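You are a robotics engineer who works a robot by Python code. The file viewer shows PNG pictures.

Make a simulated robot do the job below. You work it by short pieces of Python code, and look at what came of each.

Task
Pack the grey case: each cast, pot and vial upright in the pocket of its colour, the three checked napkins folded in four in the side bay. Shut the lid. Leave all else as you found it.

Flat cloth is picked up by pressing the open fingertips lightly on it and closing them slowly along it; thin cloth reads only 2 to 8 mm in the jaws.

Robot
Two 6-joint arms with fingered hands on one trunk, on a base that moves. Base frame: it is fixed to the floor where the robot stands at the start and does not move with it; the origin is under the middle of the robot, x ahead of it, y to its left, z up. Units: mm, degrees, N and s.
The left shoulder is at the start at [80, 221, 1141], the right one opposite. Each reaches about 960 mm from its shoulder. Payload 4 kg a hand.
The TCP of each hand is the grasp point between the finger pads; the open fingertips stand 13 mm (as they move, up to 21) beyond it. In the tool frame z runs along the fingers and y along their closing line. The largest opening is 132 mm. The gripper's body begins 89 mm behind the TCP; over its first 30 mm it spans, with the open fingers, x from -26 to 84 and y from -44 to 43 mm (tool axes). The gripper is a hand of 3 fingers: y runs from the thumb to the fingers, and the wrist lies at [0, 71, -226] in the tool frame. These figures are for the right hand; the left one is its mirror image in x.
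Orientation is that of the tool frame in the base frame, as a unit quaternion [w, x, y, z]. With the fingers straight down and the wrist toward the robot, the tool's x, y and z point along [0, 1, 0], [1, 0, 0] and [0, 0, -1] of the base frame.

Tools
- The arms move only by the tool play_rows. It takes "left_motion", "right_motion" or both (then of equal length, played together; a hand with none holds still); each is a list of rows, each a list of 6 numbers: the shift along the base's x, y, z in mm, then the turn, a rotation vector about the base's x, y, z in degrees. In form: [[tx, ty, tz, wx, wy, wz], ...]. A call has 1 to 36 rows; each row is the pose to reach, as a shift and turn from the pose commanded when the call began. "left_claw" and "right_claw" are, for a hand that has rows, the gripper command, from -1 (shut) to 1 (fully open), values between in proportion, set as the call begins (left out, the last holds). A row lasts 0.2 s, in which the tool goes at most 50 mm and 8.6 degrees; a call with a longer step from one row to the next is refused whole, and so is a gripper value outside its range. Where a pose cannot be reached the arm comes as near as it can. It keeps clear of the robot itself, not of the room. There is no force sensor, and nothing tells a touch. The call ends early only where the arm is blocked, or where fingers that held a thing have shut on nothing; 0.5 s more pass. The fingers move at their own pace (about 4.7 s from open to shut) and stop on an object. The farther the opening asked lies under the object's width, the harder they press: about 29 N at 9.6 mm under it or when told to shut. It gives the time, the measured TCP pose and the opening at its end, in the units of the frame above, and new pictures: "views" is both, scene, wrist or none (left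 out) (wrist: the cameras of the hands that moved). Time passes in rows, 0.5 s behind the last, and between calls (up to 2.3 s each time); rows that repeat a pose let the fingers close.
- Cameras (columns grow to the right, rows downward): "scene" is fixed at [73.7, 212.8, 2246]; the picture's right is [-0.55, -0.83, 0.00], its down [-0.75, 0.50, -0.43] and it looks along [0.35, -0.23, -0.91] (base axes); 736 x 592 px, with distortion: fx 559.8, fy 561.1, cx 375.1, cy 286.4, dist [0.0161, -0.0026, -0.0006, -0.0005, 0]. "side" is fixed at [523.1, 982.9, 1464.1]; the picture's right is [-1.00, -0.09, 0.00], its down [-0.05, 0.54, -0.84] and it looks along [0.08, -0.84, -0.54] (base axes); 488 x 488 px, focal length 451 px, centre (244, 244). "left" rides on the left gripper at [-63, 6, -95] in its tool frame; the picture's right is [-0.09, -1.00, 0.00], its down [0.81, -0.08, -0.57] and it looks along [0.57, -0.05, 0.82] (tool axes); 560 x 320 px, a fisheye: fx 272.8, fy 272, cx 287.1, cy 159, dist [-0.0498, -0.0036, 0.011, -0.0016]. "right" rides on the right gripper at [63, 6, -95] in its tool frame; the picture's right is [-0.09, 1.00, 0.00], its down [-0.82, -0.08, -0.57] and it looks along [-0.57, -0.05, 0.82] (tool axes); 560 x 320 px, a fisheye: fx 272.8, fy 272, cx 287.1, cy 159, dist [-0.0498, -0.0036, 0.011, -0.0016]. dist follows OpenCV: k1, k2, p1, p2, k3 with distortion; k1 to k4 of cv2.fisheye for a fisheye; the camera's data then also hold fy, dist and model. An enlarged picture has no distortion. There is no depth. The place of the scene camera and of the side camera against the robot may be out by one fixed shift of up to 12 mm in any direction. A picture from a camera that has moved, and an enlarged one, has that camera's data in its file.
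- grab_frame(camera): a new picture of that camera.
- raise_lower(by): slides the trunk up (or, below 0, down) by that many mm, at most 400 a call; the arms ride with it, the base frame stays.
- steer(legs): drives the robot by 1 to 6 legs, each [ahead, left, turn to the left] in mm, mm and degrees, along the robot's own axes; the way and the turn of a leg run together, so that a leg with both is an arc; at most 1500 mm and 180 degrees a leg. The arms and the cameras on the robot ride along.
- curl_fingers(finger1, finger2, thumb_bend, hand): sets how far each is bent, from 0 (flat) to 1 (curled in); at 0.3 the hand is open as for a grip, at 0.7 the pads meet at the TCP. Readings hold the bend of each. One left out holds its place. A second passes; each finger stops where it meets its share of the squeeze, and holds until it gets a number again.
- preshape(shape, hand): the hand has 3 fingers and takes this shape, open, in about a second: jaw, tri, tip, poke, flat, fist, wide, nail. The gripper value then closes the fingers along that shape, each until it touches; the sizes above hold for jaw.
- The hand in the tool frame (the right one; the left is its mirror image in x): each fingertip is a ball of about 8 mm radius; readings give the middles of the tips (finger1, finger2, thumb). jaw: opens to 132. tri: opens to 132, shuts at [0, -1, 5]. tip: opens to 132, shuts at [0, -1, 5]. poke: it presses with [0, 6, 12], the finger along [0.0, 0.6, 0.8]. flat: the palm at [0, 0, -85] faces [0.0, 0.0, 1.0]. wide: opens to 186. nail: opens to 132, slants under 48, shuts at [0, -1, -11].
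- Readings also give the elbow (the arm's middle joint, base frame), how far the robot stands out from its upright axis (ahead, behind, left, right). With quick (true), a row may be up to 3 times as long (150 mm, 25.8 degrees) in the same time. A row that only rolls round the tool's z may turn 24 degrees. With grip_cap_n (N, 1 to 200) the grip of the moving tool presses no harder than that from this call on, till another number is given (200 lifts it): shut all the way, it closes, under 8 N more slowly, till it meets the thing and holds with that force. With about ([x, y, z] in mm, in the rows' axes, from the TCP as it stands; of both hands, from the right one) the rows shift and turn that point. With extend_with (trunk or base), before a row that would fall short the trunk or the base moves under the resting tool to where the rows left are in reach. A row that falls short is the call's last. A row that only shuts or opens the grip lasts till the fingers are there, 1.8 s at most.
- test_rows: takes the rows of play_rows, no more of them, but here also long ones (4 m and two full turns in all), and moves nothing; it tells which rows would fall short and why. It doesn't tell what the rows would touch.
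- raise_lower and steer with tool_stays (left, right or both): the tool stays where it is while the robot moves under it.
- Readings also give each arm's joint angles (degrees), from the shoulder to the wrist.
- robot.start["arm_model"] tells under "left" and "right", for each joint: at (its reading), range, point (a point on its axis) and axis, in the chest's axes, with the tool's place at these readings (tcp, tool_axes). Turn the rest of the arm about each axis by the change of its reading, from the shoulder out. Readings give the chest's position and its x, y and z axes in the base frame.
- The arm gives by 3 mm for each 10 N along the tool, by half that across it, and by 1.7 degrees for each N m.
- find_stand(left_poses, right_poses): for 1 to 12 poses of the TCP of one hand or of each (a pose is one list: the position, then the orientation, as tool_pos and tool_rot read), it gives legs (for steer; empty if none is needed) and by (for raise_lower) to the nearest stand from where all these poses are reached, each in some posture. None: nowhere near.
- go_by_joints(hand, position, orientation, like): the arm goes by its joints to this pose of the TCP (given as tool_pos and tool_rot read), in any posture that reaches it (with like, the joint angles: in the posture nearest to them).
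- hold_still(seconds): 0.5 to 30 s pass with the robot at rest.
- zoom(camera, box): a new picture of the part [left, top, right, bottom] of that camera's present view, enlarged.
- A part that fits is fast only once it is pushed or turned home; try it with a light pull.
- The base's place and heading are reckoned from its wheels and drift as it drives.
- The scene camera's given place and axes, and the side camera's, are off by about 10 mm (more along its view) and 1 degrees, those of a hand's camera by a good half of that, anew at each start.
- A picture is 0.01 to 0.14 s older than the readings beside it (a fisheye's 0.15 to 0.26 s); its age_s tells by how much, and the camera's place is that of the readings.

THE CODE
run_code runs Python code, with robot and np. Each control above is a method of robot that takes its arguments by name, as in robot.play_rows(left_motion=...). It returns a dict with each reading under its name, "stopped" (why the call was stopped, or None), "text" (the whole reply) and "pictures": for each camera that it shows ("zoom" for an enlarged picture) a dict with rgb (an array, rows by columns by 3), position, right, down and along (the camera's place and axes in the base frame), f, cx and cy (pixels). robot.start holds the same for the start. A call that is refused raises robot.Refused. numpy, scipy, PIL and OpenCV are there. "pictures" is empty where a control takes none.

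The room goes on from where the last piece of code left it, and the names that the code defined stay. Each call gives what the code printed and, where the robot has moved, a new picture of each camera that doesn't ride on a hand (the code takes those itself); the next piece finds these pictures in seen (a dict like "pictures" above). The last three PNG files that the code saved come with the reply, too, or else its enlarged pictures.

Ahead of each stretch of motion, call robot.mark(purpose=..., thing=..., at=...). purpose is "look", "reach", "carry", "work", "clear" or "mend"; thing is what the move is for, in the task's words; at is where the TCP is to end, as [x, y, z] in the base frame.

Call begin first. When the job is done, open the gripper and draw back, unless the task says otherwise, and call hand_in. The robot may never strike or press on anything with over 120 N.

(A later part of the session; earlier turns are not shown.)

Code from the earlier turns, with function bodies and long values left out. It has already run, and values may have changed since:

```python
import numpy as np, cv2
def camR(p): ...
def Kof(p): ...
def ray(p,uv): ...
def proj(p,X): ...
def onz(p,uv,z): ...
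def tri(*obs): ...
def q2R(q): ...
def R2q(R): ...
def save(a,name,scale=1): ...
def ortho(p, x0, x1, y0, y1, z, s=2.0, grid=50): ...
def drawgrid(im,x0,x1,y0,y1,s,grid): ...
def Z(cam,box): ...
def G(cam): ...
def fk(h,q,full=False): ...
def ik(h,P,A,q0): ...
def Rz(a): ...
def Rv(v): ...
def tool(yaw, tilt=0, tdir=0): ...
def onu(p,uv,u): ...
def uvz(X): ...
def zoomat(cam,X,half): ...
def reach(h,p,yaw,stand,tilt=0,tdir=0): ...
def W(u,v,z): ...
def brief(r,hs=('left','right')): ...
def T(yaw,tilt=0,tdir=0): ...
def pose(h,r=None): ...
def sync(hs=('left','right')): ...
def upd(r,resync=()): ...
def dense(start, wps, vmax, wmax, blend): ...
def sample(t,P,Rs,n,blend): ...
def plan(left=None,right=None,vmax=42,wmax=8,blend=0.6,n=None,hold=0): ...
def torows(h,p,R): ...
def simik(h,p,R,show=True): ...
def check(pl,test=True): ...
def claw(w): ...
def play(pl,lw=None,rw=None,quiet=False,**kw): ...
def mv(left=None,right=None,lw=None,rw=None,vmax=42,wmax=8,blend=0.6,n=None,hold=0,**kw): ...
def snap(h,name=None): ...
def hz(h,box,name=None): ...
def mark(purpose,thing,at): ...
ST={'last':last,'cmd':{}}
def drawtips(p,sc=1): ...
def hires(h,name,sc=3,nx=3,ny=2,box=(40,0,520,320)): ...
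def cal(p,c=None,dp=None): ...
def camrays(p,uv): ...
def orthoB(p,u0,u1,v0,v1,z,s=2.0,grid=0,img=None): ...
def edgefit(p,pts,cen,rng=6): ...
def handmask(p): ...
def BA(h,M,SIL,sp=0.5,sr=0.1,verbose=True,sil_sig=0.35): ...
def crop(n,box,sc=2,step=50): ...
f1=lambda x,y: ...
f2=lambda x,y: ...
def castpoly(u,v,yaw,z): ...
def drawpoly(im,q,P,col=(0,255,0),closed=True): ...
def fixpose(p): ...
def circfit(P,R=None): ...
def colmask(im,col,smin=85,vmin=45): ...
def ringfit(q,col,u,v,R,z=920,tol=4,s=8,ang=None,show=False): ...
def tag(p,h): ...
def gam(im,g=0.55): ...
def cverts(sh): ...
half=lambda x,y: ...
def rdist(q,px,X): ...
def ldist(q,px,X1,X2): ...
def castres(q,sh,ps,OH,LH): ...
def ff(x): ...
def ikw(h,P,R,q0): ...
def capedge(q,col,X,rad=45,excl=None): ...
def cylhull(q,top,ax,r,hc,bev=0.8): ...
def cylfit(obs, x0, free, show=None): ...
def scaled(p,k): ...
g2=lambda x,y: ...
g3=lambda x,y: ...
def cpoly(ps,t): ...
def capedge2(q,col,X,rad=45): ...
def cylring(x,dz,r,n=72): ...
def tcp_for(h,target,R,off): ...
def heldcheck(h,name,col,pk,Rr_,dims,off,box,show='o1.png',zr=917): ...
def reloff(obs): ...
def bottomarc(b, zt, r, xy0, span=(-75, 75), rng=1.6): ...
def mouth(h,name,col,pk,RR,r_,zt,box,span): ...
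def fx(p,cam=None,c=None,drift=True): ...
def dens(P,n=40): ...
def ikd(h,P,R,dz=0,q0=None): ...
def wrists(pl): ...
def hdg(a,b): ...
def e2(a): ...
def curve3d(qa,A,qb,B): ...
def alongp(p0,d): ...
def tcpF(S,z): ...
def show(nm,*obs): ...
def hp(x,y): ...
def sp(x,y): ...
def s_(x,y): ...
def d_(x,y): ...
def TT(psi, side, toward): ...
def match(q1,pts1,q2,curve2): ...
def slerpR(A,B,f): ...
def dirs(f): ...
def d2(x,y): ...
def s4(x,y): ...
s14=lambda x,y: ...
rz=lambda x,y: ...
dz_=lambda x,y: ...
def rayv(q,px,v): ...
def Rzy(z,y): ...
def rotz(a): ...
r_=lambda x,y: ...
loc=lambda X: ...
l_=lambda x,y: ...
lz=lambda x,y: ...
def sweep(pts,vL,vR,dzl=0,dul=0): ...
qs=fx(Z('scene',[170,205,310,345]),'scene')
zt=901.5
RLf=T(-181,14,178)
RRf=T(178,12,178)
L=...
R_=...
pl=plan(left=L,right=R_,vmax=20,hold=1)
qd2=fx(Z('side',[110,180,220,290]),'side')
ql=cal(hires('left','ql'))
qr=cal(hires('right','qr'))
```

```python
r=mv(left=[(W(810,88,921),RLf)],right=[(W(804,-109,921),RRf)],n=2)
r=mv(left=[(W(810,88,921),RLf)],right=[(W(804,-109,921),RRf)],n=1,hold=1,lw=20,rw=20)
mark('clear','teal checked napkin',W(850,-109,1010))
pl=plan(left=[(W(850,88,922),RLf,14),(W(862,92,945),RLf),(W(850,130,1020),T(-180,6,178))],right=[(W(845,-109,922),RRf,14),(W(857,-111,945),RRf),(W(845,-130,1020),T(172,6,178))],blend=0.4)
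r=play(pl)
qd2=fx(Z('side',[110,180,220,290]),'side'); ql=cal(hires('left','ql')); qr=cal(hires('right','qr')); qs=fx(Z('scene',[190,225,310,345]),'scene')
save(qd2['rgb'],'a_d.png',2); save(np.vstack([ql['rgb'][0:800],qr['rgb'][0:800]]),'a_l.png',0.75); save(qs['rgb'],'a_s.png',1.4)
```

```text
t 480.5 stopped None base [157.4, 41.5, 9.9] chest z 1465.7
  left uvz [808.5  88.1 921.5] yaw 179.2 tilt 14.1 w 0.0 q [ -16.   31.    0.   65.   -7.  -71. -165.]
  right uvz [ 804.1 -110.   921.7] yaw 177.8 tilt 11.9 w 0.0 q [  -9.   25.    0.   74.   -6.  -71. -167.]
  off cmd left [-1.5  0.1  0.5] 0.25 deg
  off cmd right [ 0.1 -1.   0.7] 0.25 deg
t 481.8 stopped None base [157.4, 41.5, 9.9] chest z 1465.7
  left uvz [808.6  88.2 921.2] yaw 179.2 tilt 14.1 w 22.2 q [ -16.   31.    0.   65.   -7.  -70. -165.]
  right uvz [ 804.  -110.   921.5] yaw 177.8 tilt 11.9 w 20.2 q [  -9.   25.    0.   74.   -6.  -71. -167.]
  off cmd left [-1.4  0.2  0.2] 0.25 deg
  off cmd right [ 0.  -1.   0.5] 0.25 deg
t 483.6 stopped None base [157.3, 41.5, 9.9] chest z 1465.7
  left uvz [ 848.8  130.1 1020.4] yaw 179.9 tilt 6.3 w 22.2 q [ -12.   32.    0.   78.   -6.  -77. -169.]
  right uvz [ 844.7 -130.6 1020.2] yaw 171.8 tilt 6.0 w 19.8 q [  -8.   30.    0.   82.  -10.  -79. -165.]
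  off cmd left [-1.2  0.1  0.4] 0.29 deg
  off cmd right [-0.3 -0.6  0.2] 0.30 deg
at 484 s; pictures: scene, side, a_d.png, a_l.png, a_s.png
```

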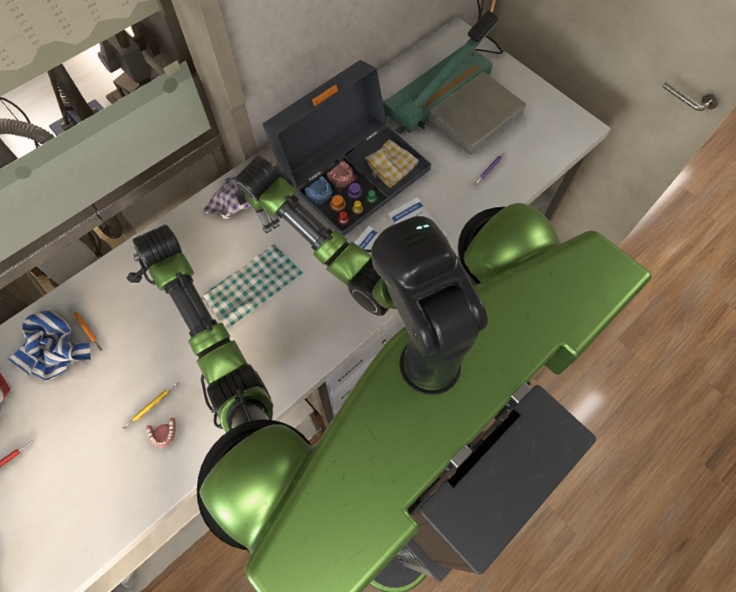

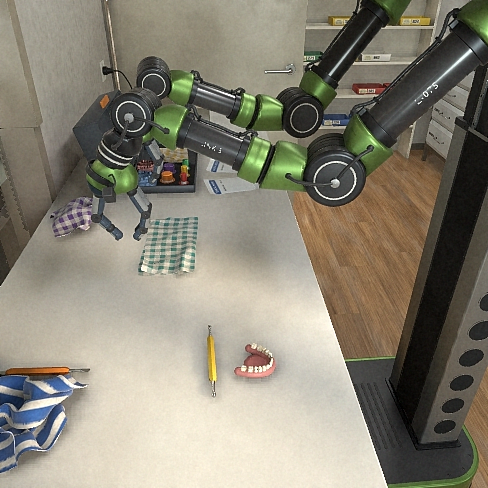

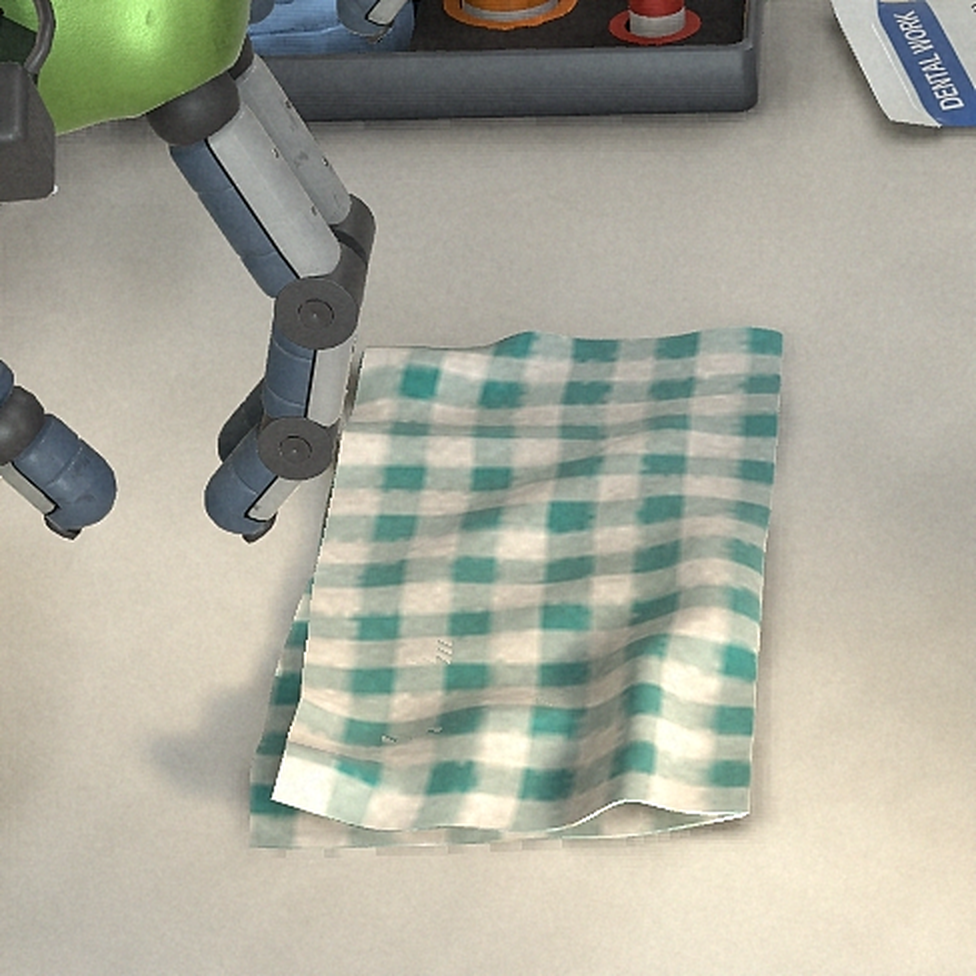

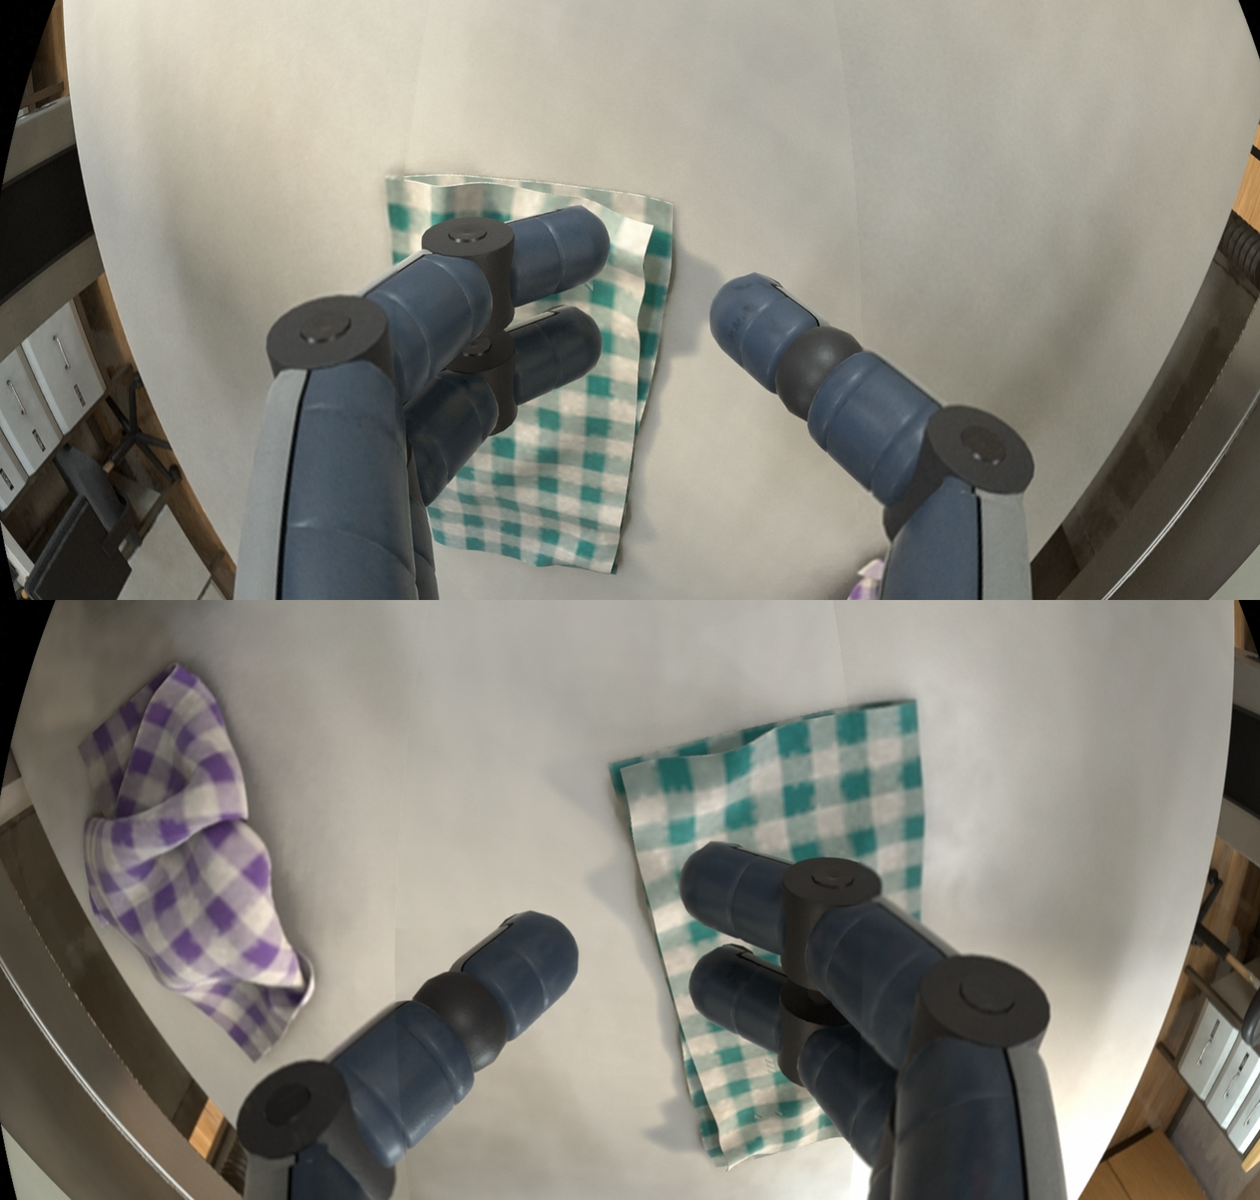

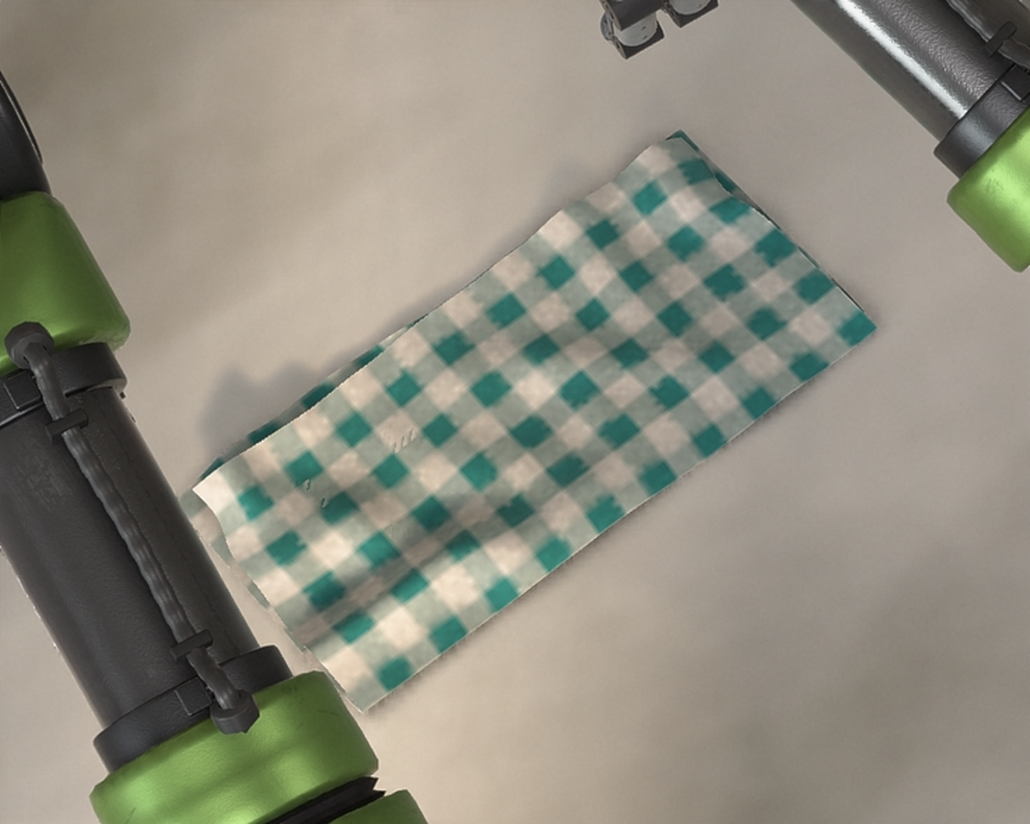

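```python
Rc=T(89,1.2,89); Pc=W(782,-12.5,913)
pl=plan(left=[(W(800,260,1080),T(-180,8,180)),(W(760,330,1100),T(-175,8,180))],right=[(W(815,-80,1005),slerpR(ST['cmd']['right'][1],Rc,0.55)),(Pc+[0,0,40],Rc),(Pc+[0,0,9],Rc,16)],blend=0.5)
print(check(pl),wrists(pl))
mark('reach','teal checked napkin',Pc)
r=play(pl,rw=72)
qr=cal(hires('right','qr')); qd2=fx(Z('side',[110,180,220,290]),'side')
save(qr['rgb'][0:800],'a_r.png',0.8); save(qd2['rgb'],'a_d.png',2)
print(np.round(r['right_fingertips'],1))
```

```text
left rows 13 maxerr 65 at 12 min [ -10.   25.    0.   80.   -6.  -97. -172.] max [   7.   32.    0.  104.   -2.  -79. -171.] end [   7.   25.    0.  104.   -2.  -97. -172.]
right rows 13 maxerr 0 at 6 min [ -25.   30.    0.   55.  -39. -110. -156.] max [-10.  36.   0.  81. -15. -80. -69.] end [ -25.   36.    0.   55.  -36. -107.  -69.]
left hand would fall short: row 3, 4, 5, 6, 7, 8, 9, 10, 11, 12, 13 (row 3: joint 6 at its end (1 is at the shoulder); short by 11.0 mm and 1.0 degrees; no clear posture reaches the last pose from here; it does with the base -71.0 mm ahead and -71.0 to the left; it does with the tool turned by [-14.0, -4.0, 2.0] degrees about the base axes; with extend_with the robot looks for a place from which the rows are in reach)
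left fingertips at the last pose, as now bent (base frame): [[673.0, 456.0, 1098.0], [680.0, 433.0, 1098.0], [713.0, 453.0, 1094.0]]
right fingertips at the last pose, as now ben
None [250. 251. 252. 254. 257. 260. 263. 267. 272. 278. 289. 309. 333.]
t 484.8 stopped None base [157.4, 41.5, 9.9] chest z 1465.7
  left uvz [ 834.4  167.4 1037.9] yaw -179.5 tilt 6.5 w 22.2 q [  -8.   30.    0.   85.   -5.  -82. -173.]
  right uvz [ 830.4 -106.1 1012.4] yaw 148.8 tilt 4.6 w 71.4 q [ -13.   30.    0.   81.  -25.  -85. -140.]
  off cmd left [  74.4 -162.6  -62.1] 4.76 deg
  off cmd right [ 48.4 -93.6  90.4] 59.96 deg
[[ 12.2  44.    6. ]
 [-11.7  42.8   5.9]
 [ -0.7 -44.4   3.7]]
at 485 s; pictures: scene, side, a_r.png, a_d.png
```

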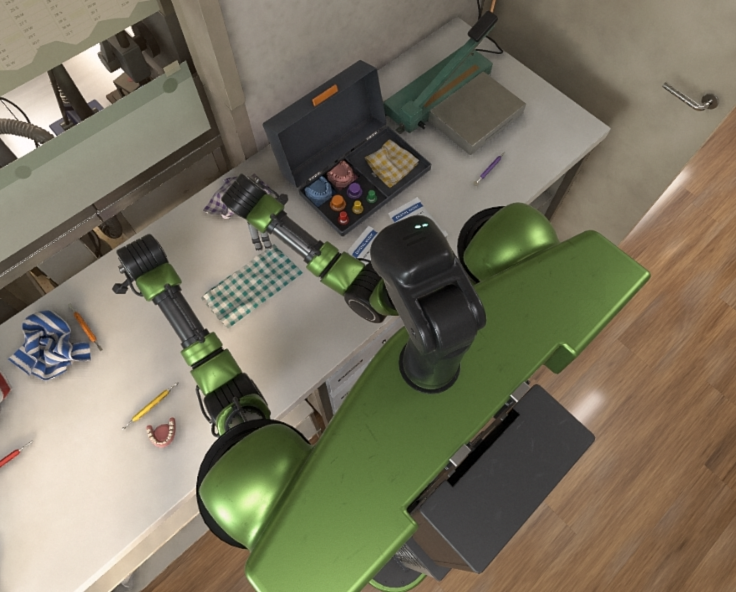

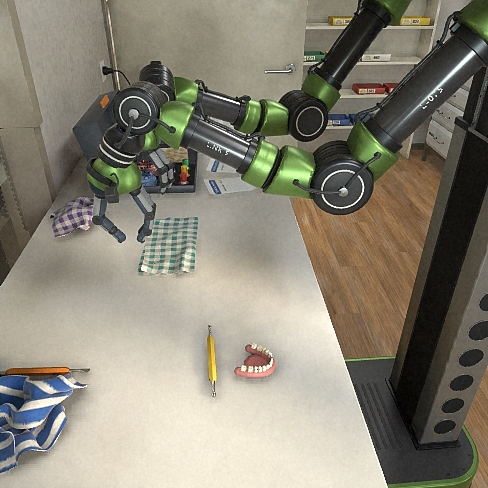

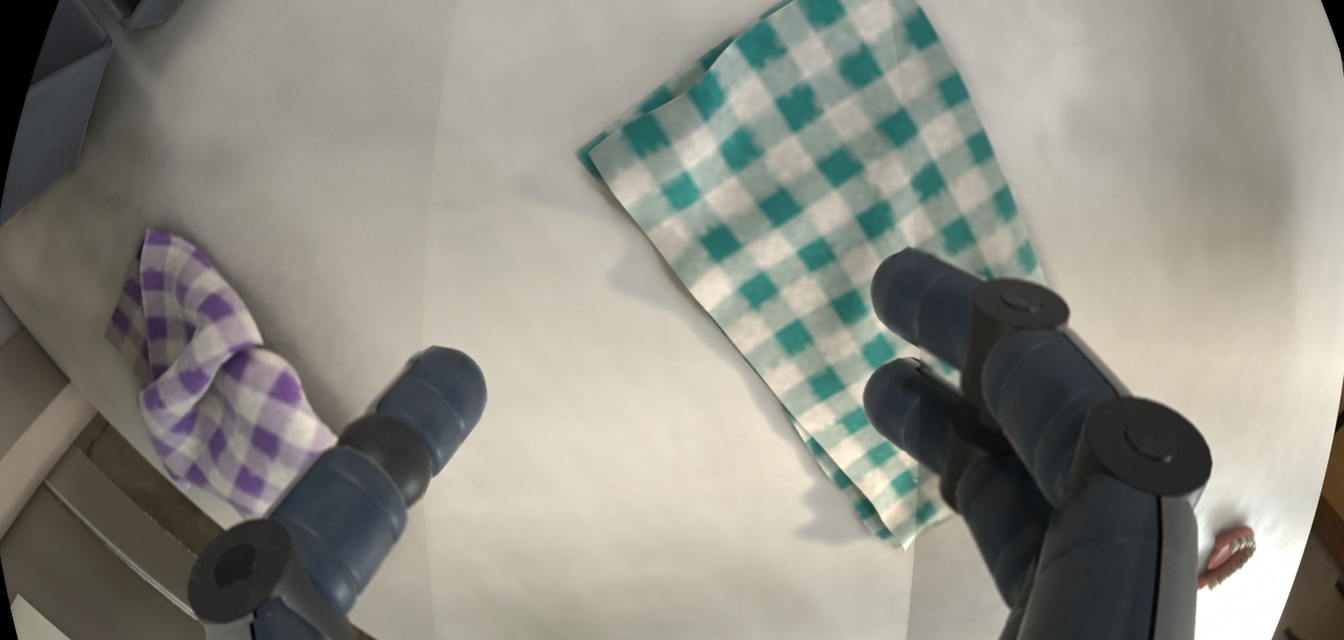

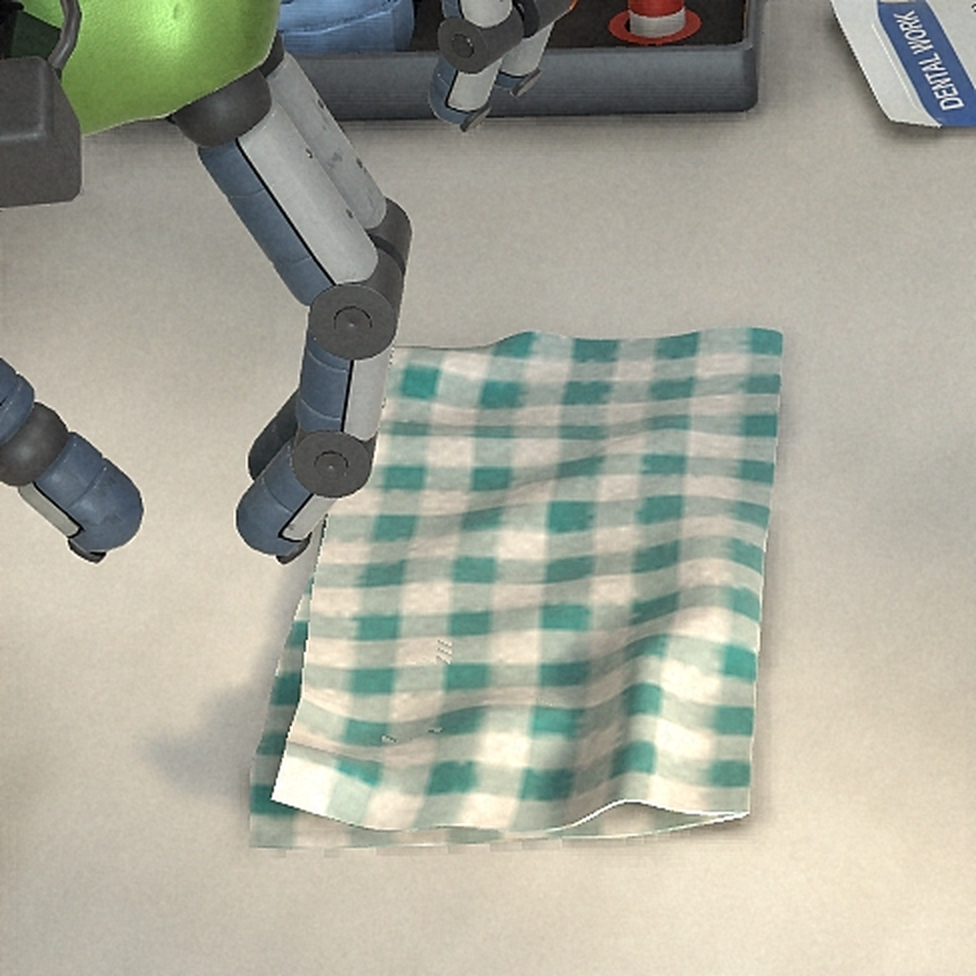

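```python
upd(r,resync=('left','right'))
def okplan(pl):
    kw={}
    import io,contextlib
    b=io.StringIO()
    with contextlib.redirect_stdout(b): check(pl)
    s=b.getvalue(); print('\n'.join(l for l in s.splitlines() if 'fingertips' not in l))
    return 'every row is in reach' in s
pl=plan(left=[(W(800,260,1080),T(-160,6,180)),(W(760,320,1100),T(-150,6,180))],right=[(W(805,-60,995),slerpR(ST['cmd']['right'][1],Rc,0.55)),(Pc+[0,0,40],Rc),(Pc+[0,0,9],Rc,16)],blend=0.5)
print(wrists(pl))
if okplan(pl):
    r=play(pl)
    qr=cal(hires('right','qr')); qd2=fx(Z('side',[110,180,220,290]),'side')
    save(qr['rgb'][0:800],'a_r.png',0.8); save(qd2['rgb'],'a_d.png',2)
```

```text
[238. 235. 234. 234. 236. 240. 246. 257. 277. 300.]
left rows 10 maxerr 0 at 0 min [  -7.   25.    0.   87.  -16.  -98. -171.] max [   5.   30.    0.  105.   -6.  -83. -163.] end [   5.   25.    0.  105.  -16.  -98. -163.]
right rows 10 maxerr 0 at 3 min [ -25.   30.    0.   55.  -39. -110. -131.] max [-15.  36.   0.  80. -29. -88. -69.] end [ -25.   36.    0.   55.  -36. -107.  -69.]
every row is in reach
t 487.9 stopped None base [157.4, 41.5, 9.9] chest z 1465.7
  left uvz [ 759.4  320.7 1100.3] yaw -149.6 tilt 6.1 w 22.2 q [   5.   25.    0.  105.  -16.  -98. -163.]
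  right uvz [781.4 -11.1 922.6] yaw 89.1 tilt 1.2 w 71.5 q [ -25.   35.    0.   56.  -36. -107.  -69.]
  off cmd left [-0.6  0.7  0.3] 0.59 deg
  off cmd right [-0.6  1.4  0.6] 0.21 deg
at 488 s; pictures: scene, side, a_r.png, a_d.png
```

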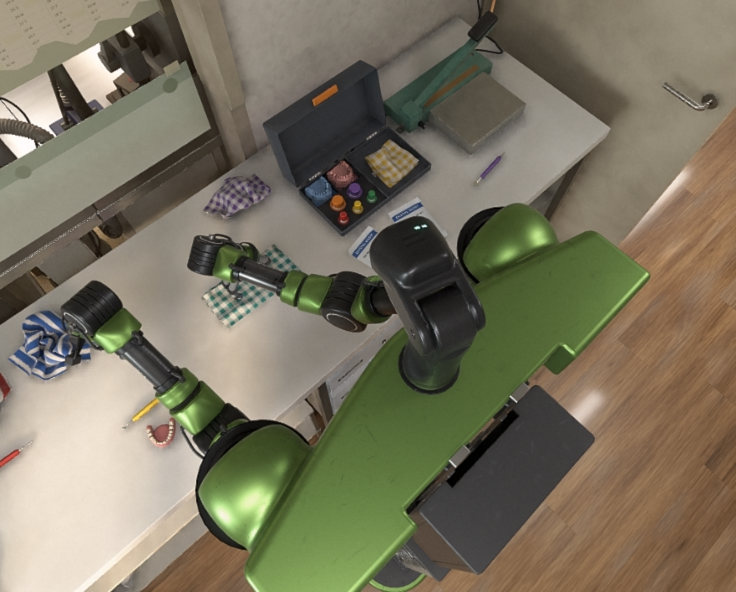

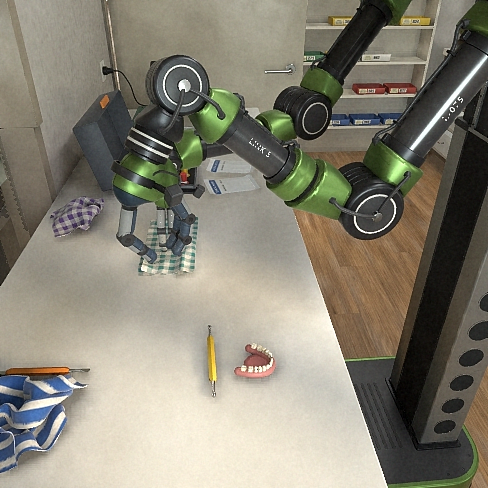

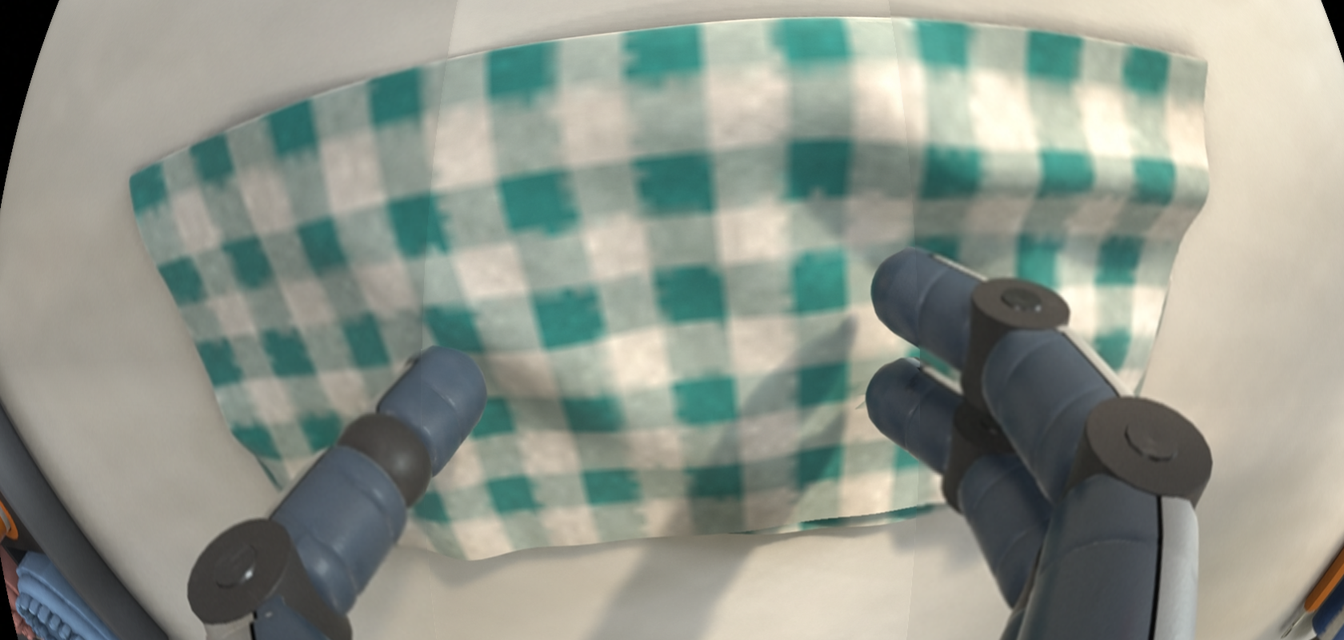

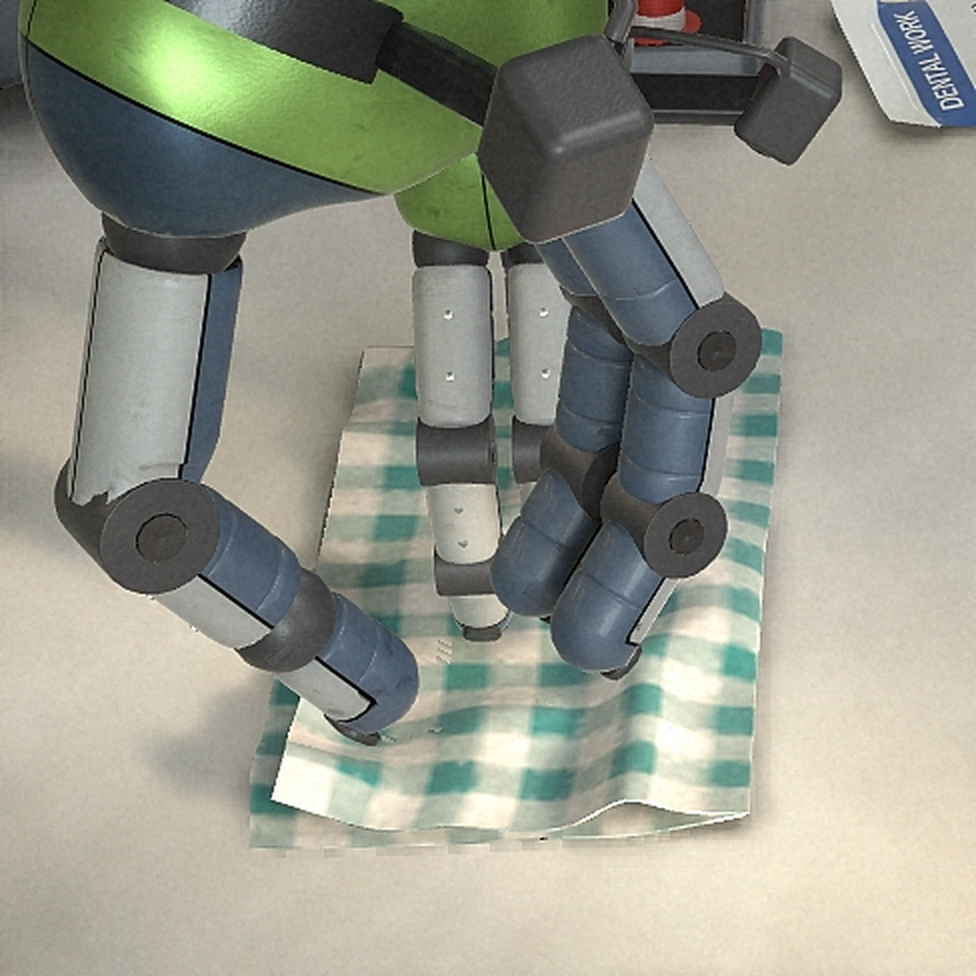

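```python
Pc=W(782.5,-13.5,913)
mark('work','teal checked napkin',Pc)
r=mv(right=[(Pc,Rc)],n=1,hold=1)
r=mv(right=[(Pc,Rc)],n=1,hold=4,rw=48,grip_cap_n=7)
qr=cal(hires('right','qr')); qs=fx(Z('scene',[200,235,300,335]),'scene')
save(qr['rgb'][0:800],'a_r.png',0.8); save(qs['rgb'],'a_s.png',1.3)
```

```text
t 488.5 stopped None base [157.4, 41.5, 9.9] chest z 1465.8
  right uvz [782.3 -12.4 915.2] yaw 89.0 tilt 1.0 w 71.4 q [ -25.   36.    0.   54.  -36. -106.  -69.]
  off cmd right [-0.2  1.1  2.2] 0.17 deg
t 490.4 stopped None base [157.4, 41.5, 9.9] chest z 1465.8
  right uvz [782.1 -12.3 914.8] yaw 89.1 tilt 1.0 w 36.5 q [ -25.   36.    0.   54.  -36. -106.  -68.]
  off cmd right [-0.4  1.2  1.8] 0.22 deg
at 490 s; pictures: scene, side, a_r.png, a_s.png
```

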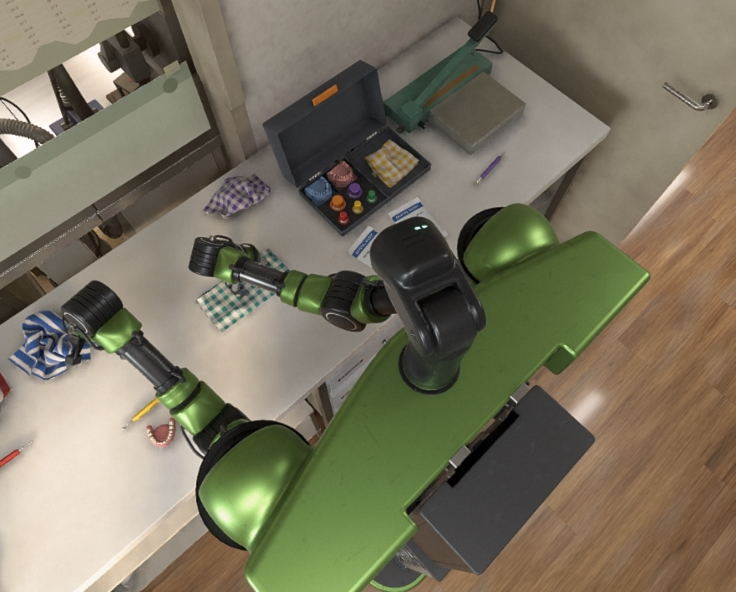

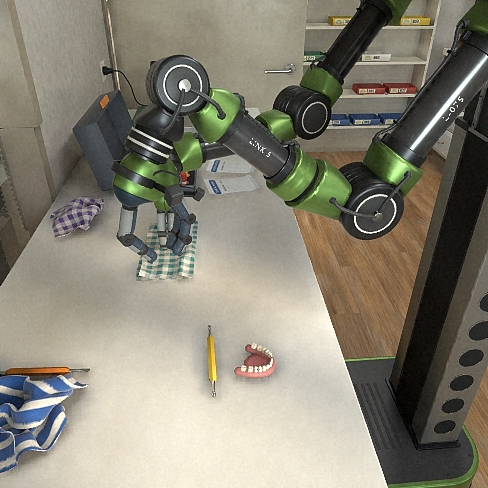

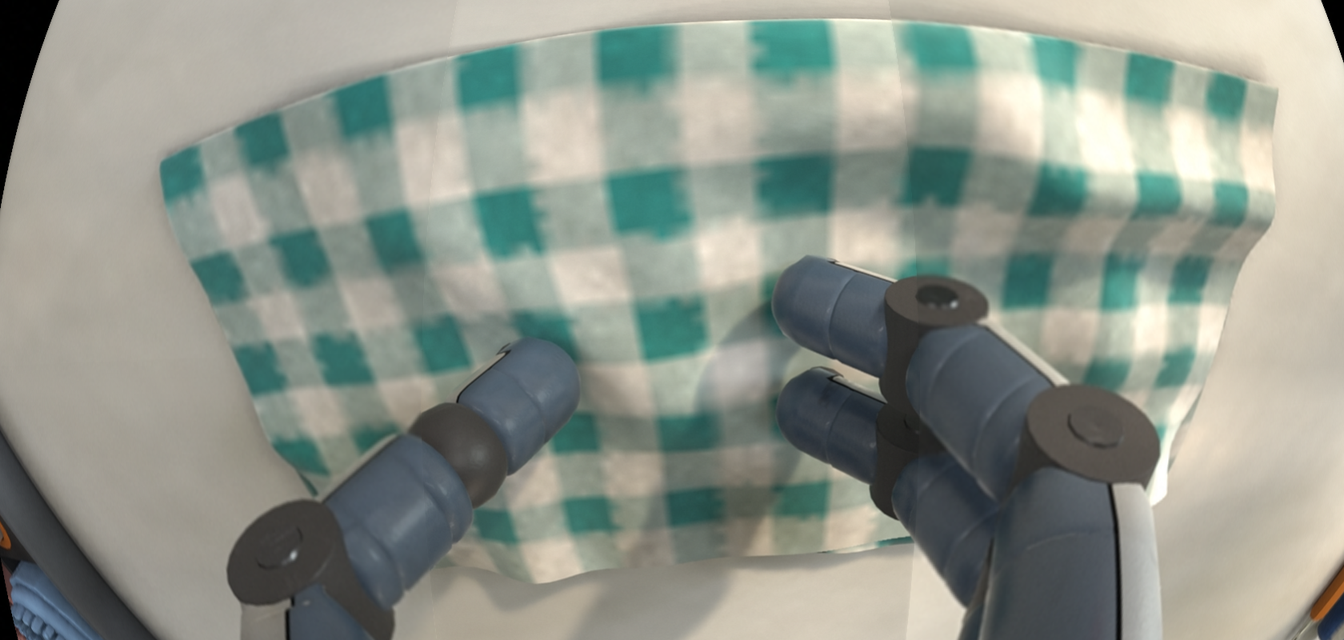

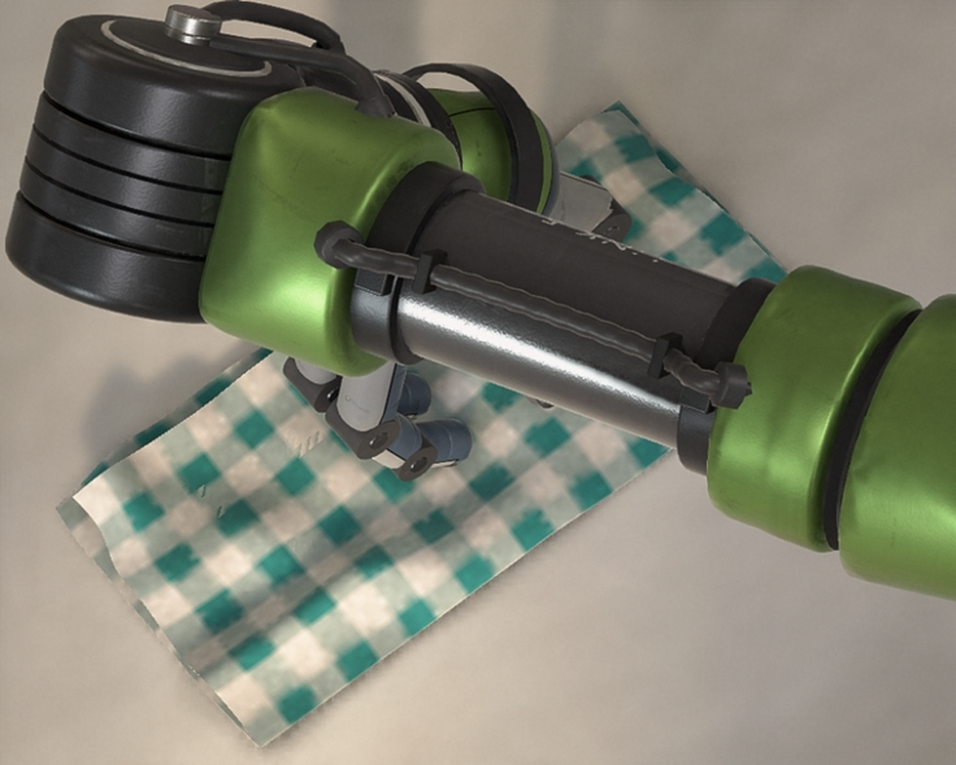

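```python
def tips(h,r=None):
    r=ST['last'] if r is None else r
    P,R=pose(h,r); return np.round(uvz(P+np.array(r[h+'_fingertips'])@R.T),1)
print(np.round(r['right_fingertips'],1),r['right_bend']); print(tips('right'))
for n,p in [('foldR',(160,163)),('foldL',(1278,90)),('T3',(537,582))]: print(n,np.round(uvz(onz(qr,(p[0]/.8,p[1]/.8),902.5)),1))
s13=lambda x,y:(x/1.3,y/1.3)
for n,p in [('foldL',(260,748)),('C',(55,505)),('T3',(620,101))]: print(n,np.round(uvz(onz(qs,s13(*p),902)),1))
save(qr['rgb'][280:700,560:1260],'a_r.png',1.8)
```

```text
[[ 11.6  26.    4.6]
 [-12.5  26.    5.1]
 [ -0.2 -25.8   4.6]] [0.59, 0.59, 0.59]
[[770.9  13.9 910.7]
 [795.   13.6 910.2]
 [781.9 -38.  909.7]]
foldR [ 720.3 -112.1  902.5]
foldL [728.  130.9 902.5]
T3 [848.3 -57.4 902.5]
foldL [727.7 124.1 902. ]
C [846.1 122.2 902. ]
T3 [ 838.6 -116.3  902. ]
at 490 s; pictures: a_r.png
```

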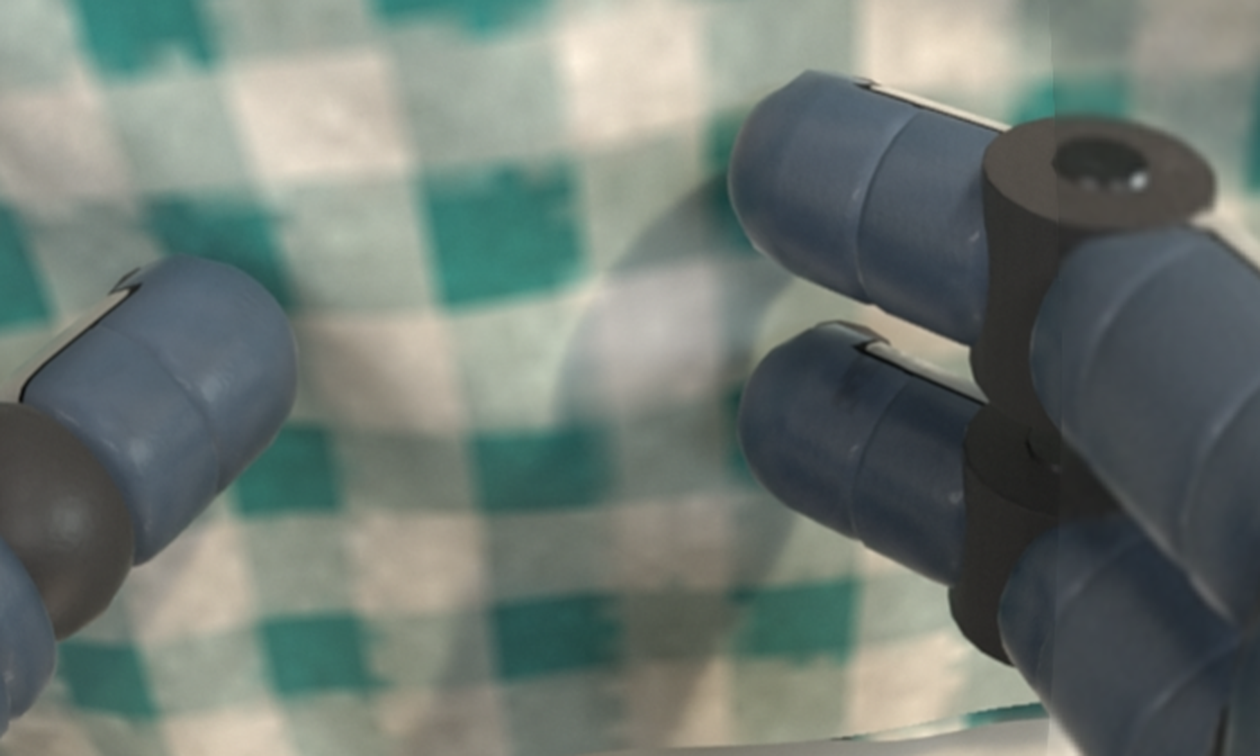

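```python
Rc=T(88.5,0,89); Pc2=W(786,3.5,911.8)
mark('mend','teal checked napkin',Pc2)
r=mv(right=[(Pc+[0,0,12],Rc)],n=1)
r=mv(right=[(Pc2+[0,0,13],Rc)],n=2,hold=5,rw=76,grip_cap_n=9)
r=mv(right=[(Pc2,Rc)],n=2,hold=1)
print(np.round(r['right_fingertips'],1)); print(tips('right'))
r=mv(right=[(Pc2,Rc)],n=1,hold=1,rw=52)
print(np.round(r['right_fingertips'],1)); print(tips('right'))
qr=cal(hires('right','qr')); qs=fx(Z('scene',[190,240,290,340]),'scene')
save(qr['rgb'][0:800],'a_r.png',0.8); save(qs['rgb'],'a_s.png',1.3)
```

```text
t 491.9 stopped None base [157.4, 41.5, 9.9] chest z 1465.7
  right uvz [782.4 -13.  925.8] yaw 88.7 tilt 0.4 w 48.3 q [ -25.   36.    0.   56.  -37. -108.  -69.]
  off cmd right [-0.1  0.5  0.8] 0.40 deg
t 493.5 stopped None base [157.4, 41.5, 9.9] chest z 1465.7
  right uvz [785.8   3.7 925.4] yaw 88.7 tilt 0.3 w 75.0 q [ -27.   38.    0.   51.  -36. -107.  -67.]
  off cmd right [-0.2  0.2  0.6] 0.39 deg
t 494.6 stopped None base [157.4, 41.5, 9.9] chest z 1465.8
  right uvz [786.4   4.1 914.3] yaw 88.7 tilt 0.5 w 75.0 q [ -26.   39.    0.   48.  -36. -105.  -66.]
  off cmd right [0.4 0.6 2.5] 0.49 deg
[[ 11.7  46.    5.3]
 [-11.7  45.4   4.8]
 [  0.1 -47.5   3.8]]
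[[775.8  50.4 909.4]
 [799.2  49.2 909.9]
 [785.2 -43.4 910.1]]
t 495.8 stopped None base [157.4, 41.5, 9.9] chest z 1465.7
  right uvz [786.5   4.4 913.8] yaw 88.7 tilt 0.5 w 41.1 q [ -26.   39.    0.   48.  -36. -105.  -66.]
  off cmd right [0.5 0.9 2. ] 0.49 deg
[[ 12.2  27.7   4.4]
 [-11.4  27.    4.1]
 [ -0.6 -25.8   2.8]]
[[774.9  32.4 909.6]
 [798.5  31.1 909.9]
 [786.5 -21.4 910.8]]
at 496 s; pictures: scene, side, a_r.png, a_s.png
```

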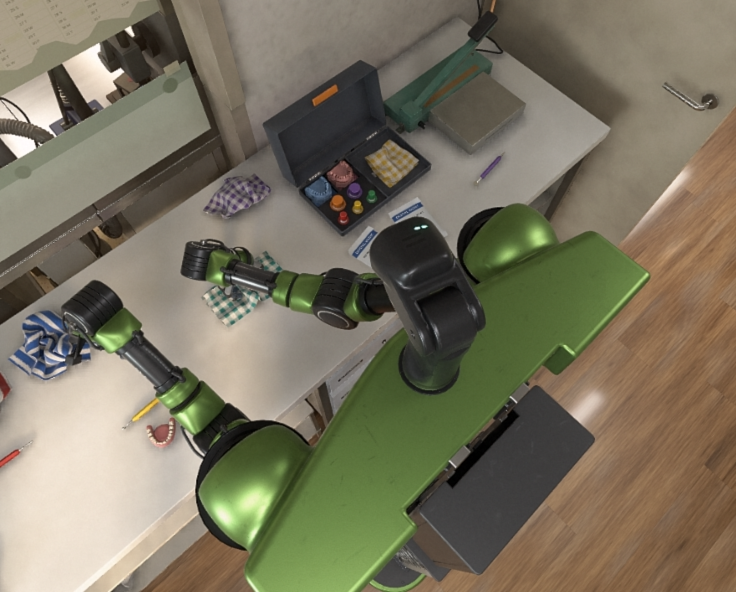

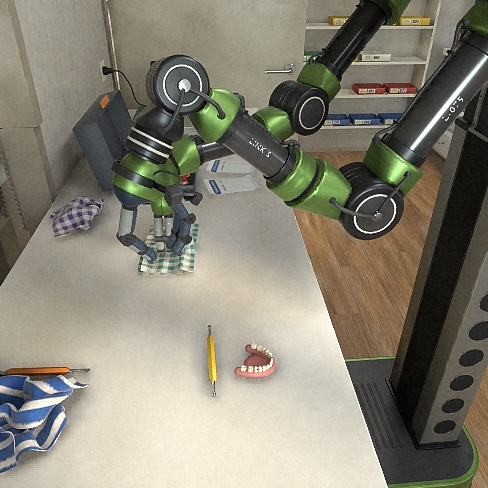

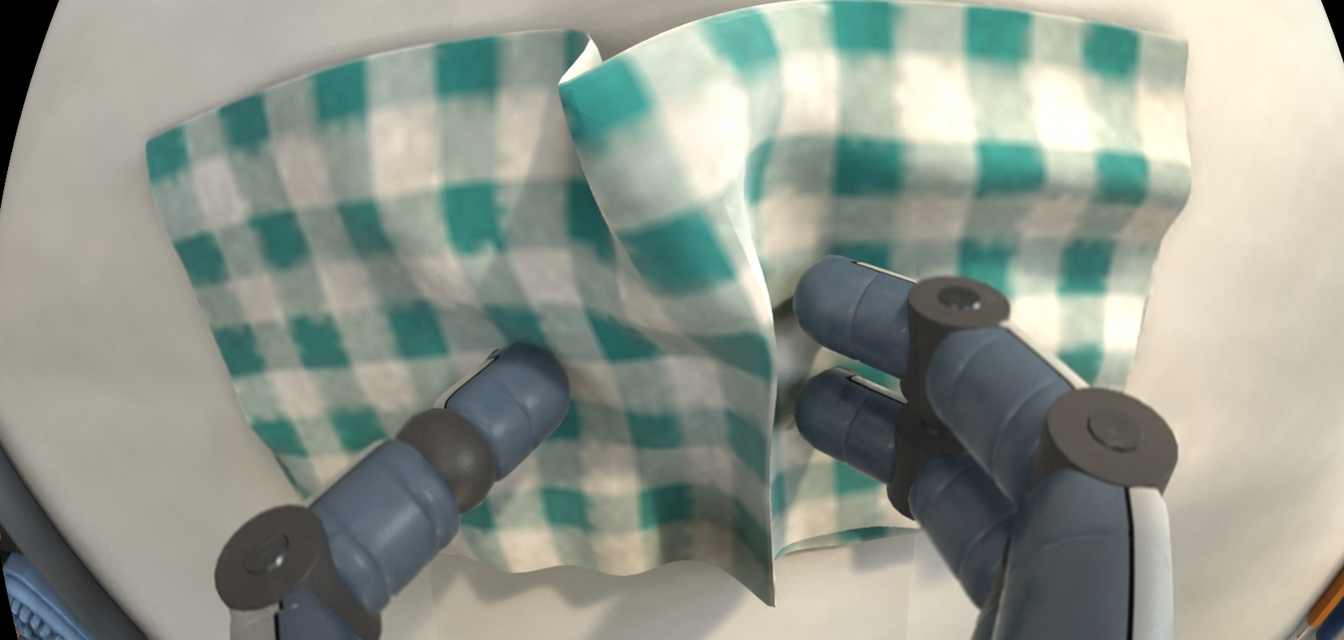

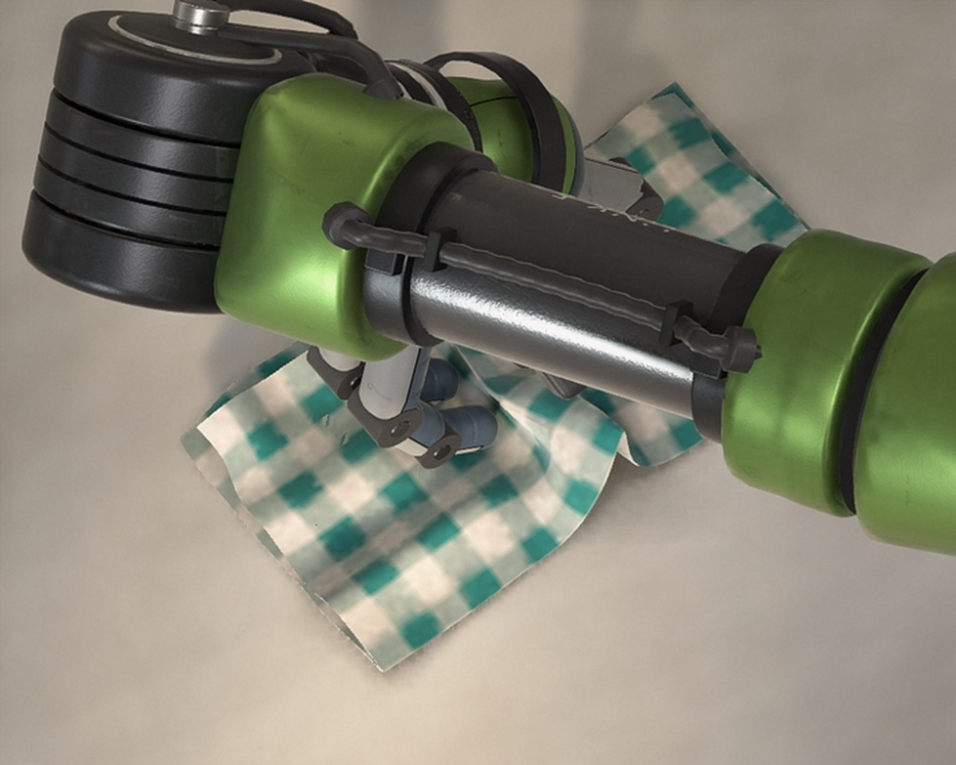

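```python
mark('work','teal checked napkin',Pc2)
r=mv(right=[(Pc2+[0,0,0.7],Rc)],n=1,hold=6,rw=0,grip_cap_n=9)
print(np.round(r['right_fingertips'],1)); print(tips('right'))
qr=cal(hires('right','qr')); qs=fx(Z('scene',[190,240,290,340]),'scene'); qd2=fx(Z('side',[125,195,215,285]),'side')
save(qr['rgb'][0:800],'a_r.png',0.8); save(qs['rgb'],'a_s.png',1.3)
```

```text
t 497.8 stopped None base [157.4, 41.5, 9.9] chest z 1465.8
  right uvz [786.1   3.7 913.1] yaw 88.7 tilt 0.3 w 14.6 q [ -26.   39.    0.   48.  -36. -105.  -65.]
  off cmd right [0.1 0.2 0.6] 0.39 deg
[[ 12.2  10.7   3. ]
 [-12.5  10.7   3.5]
 [  0.1 -10.9   1.2]]
[[774.1  14.7 910.2]
 [798.8  14.2 909.7]
 [785.7  -7.1 911.8]]
at 498 s; pictures: scene, side, a_r.png, a_s.png
```

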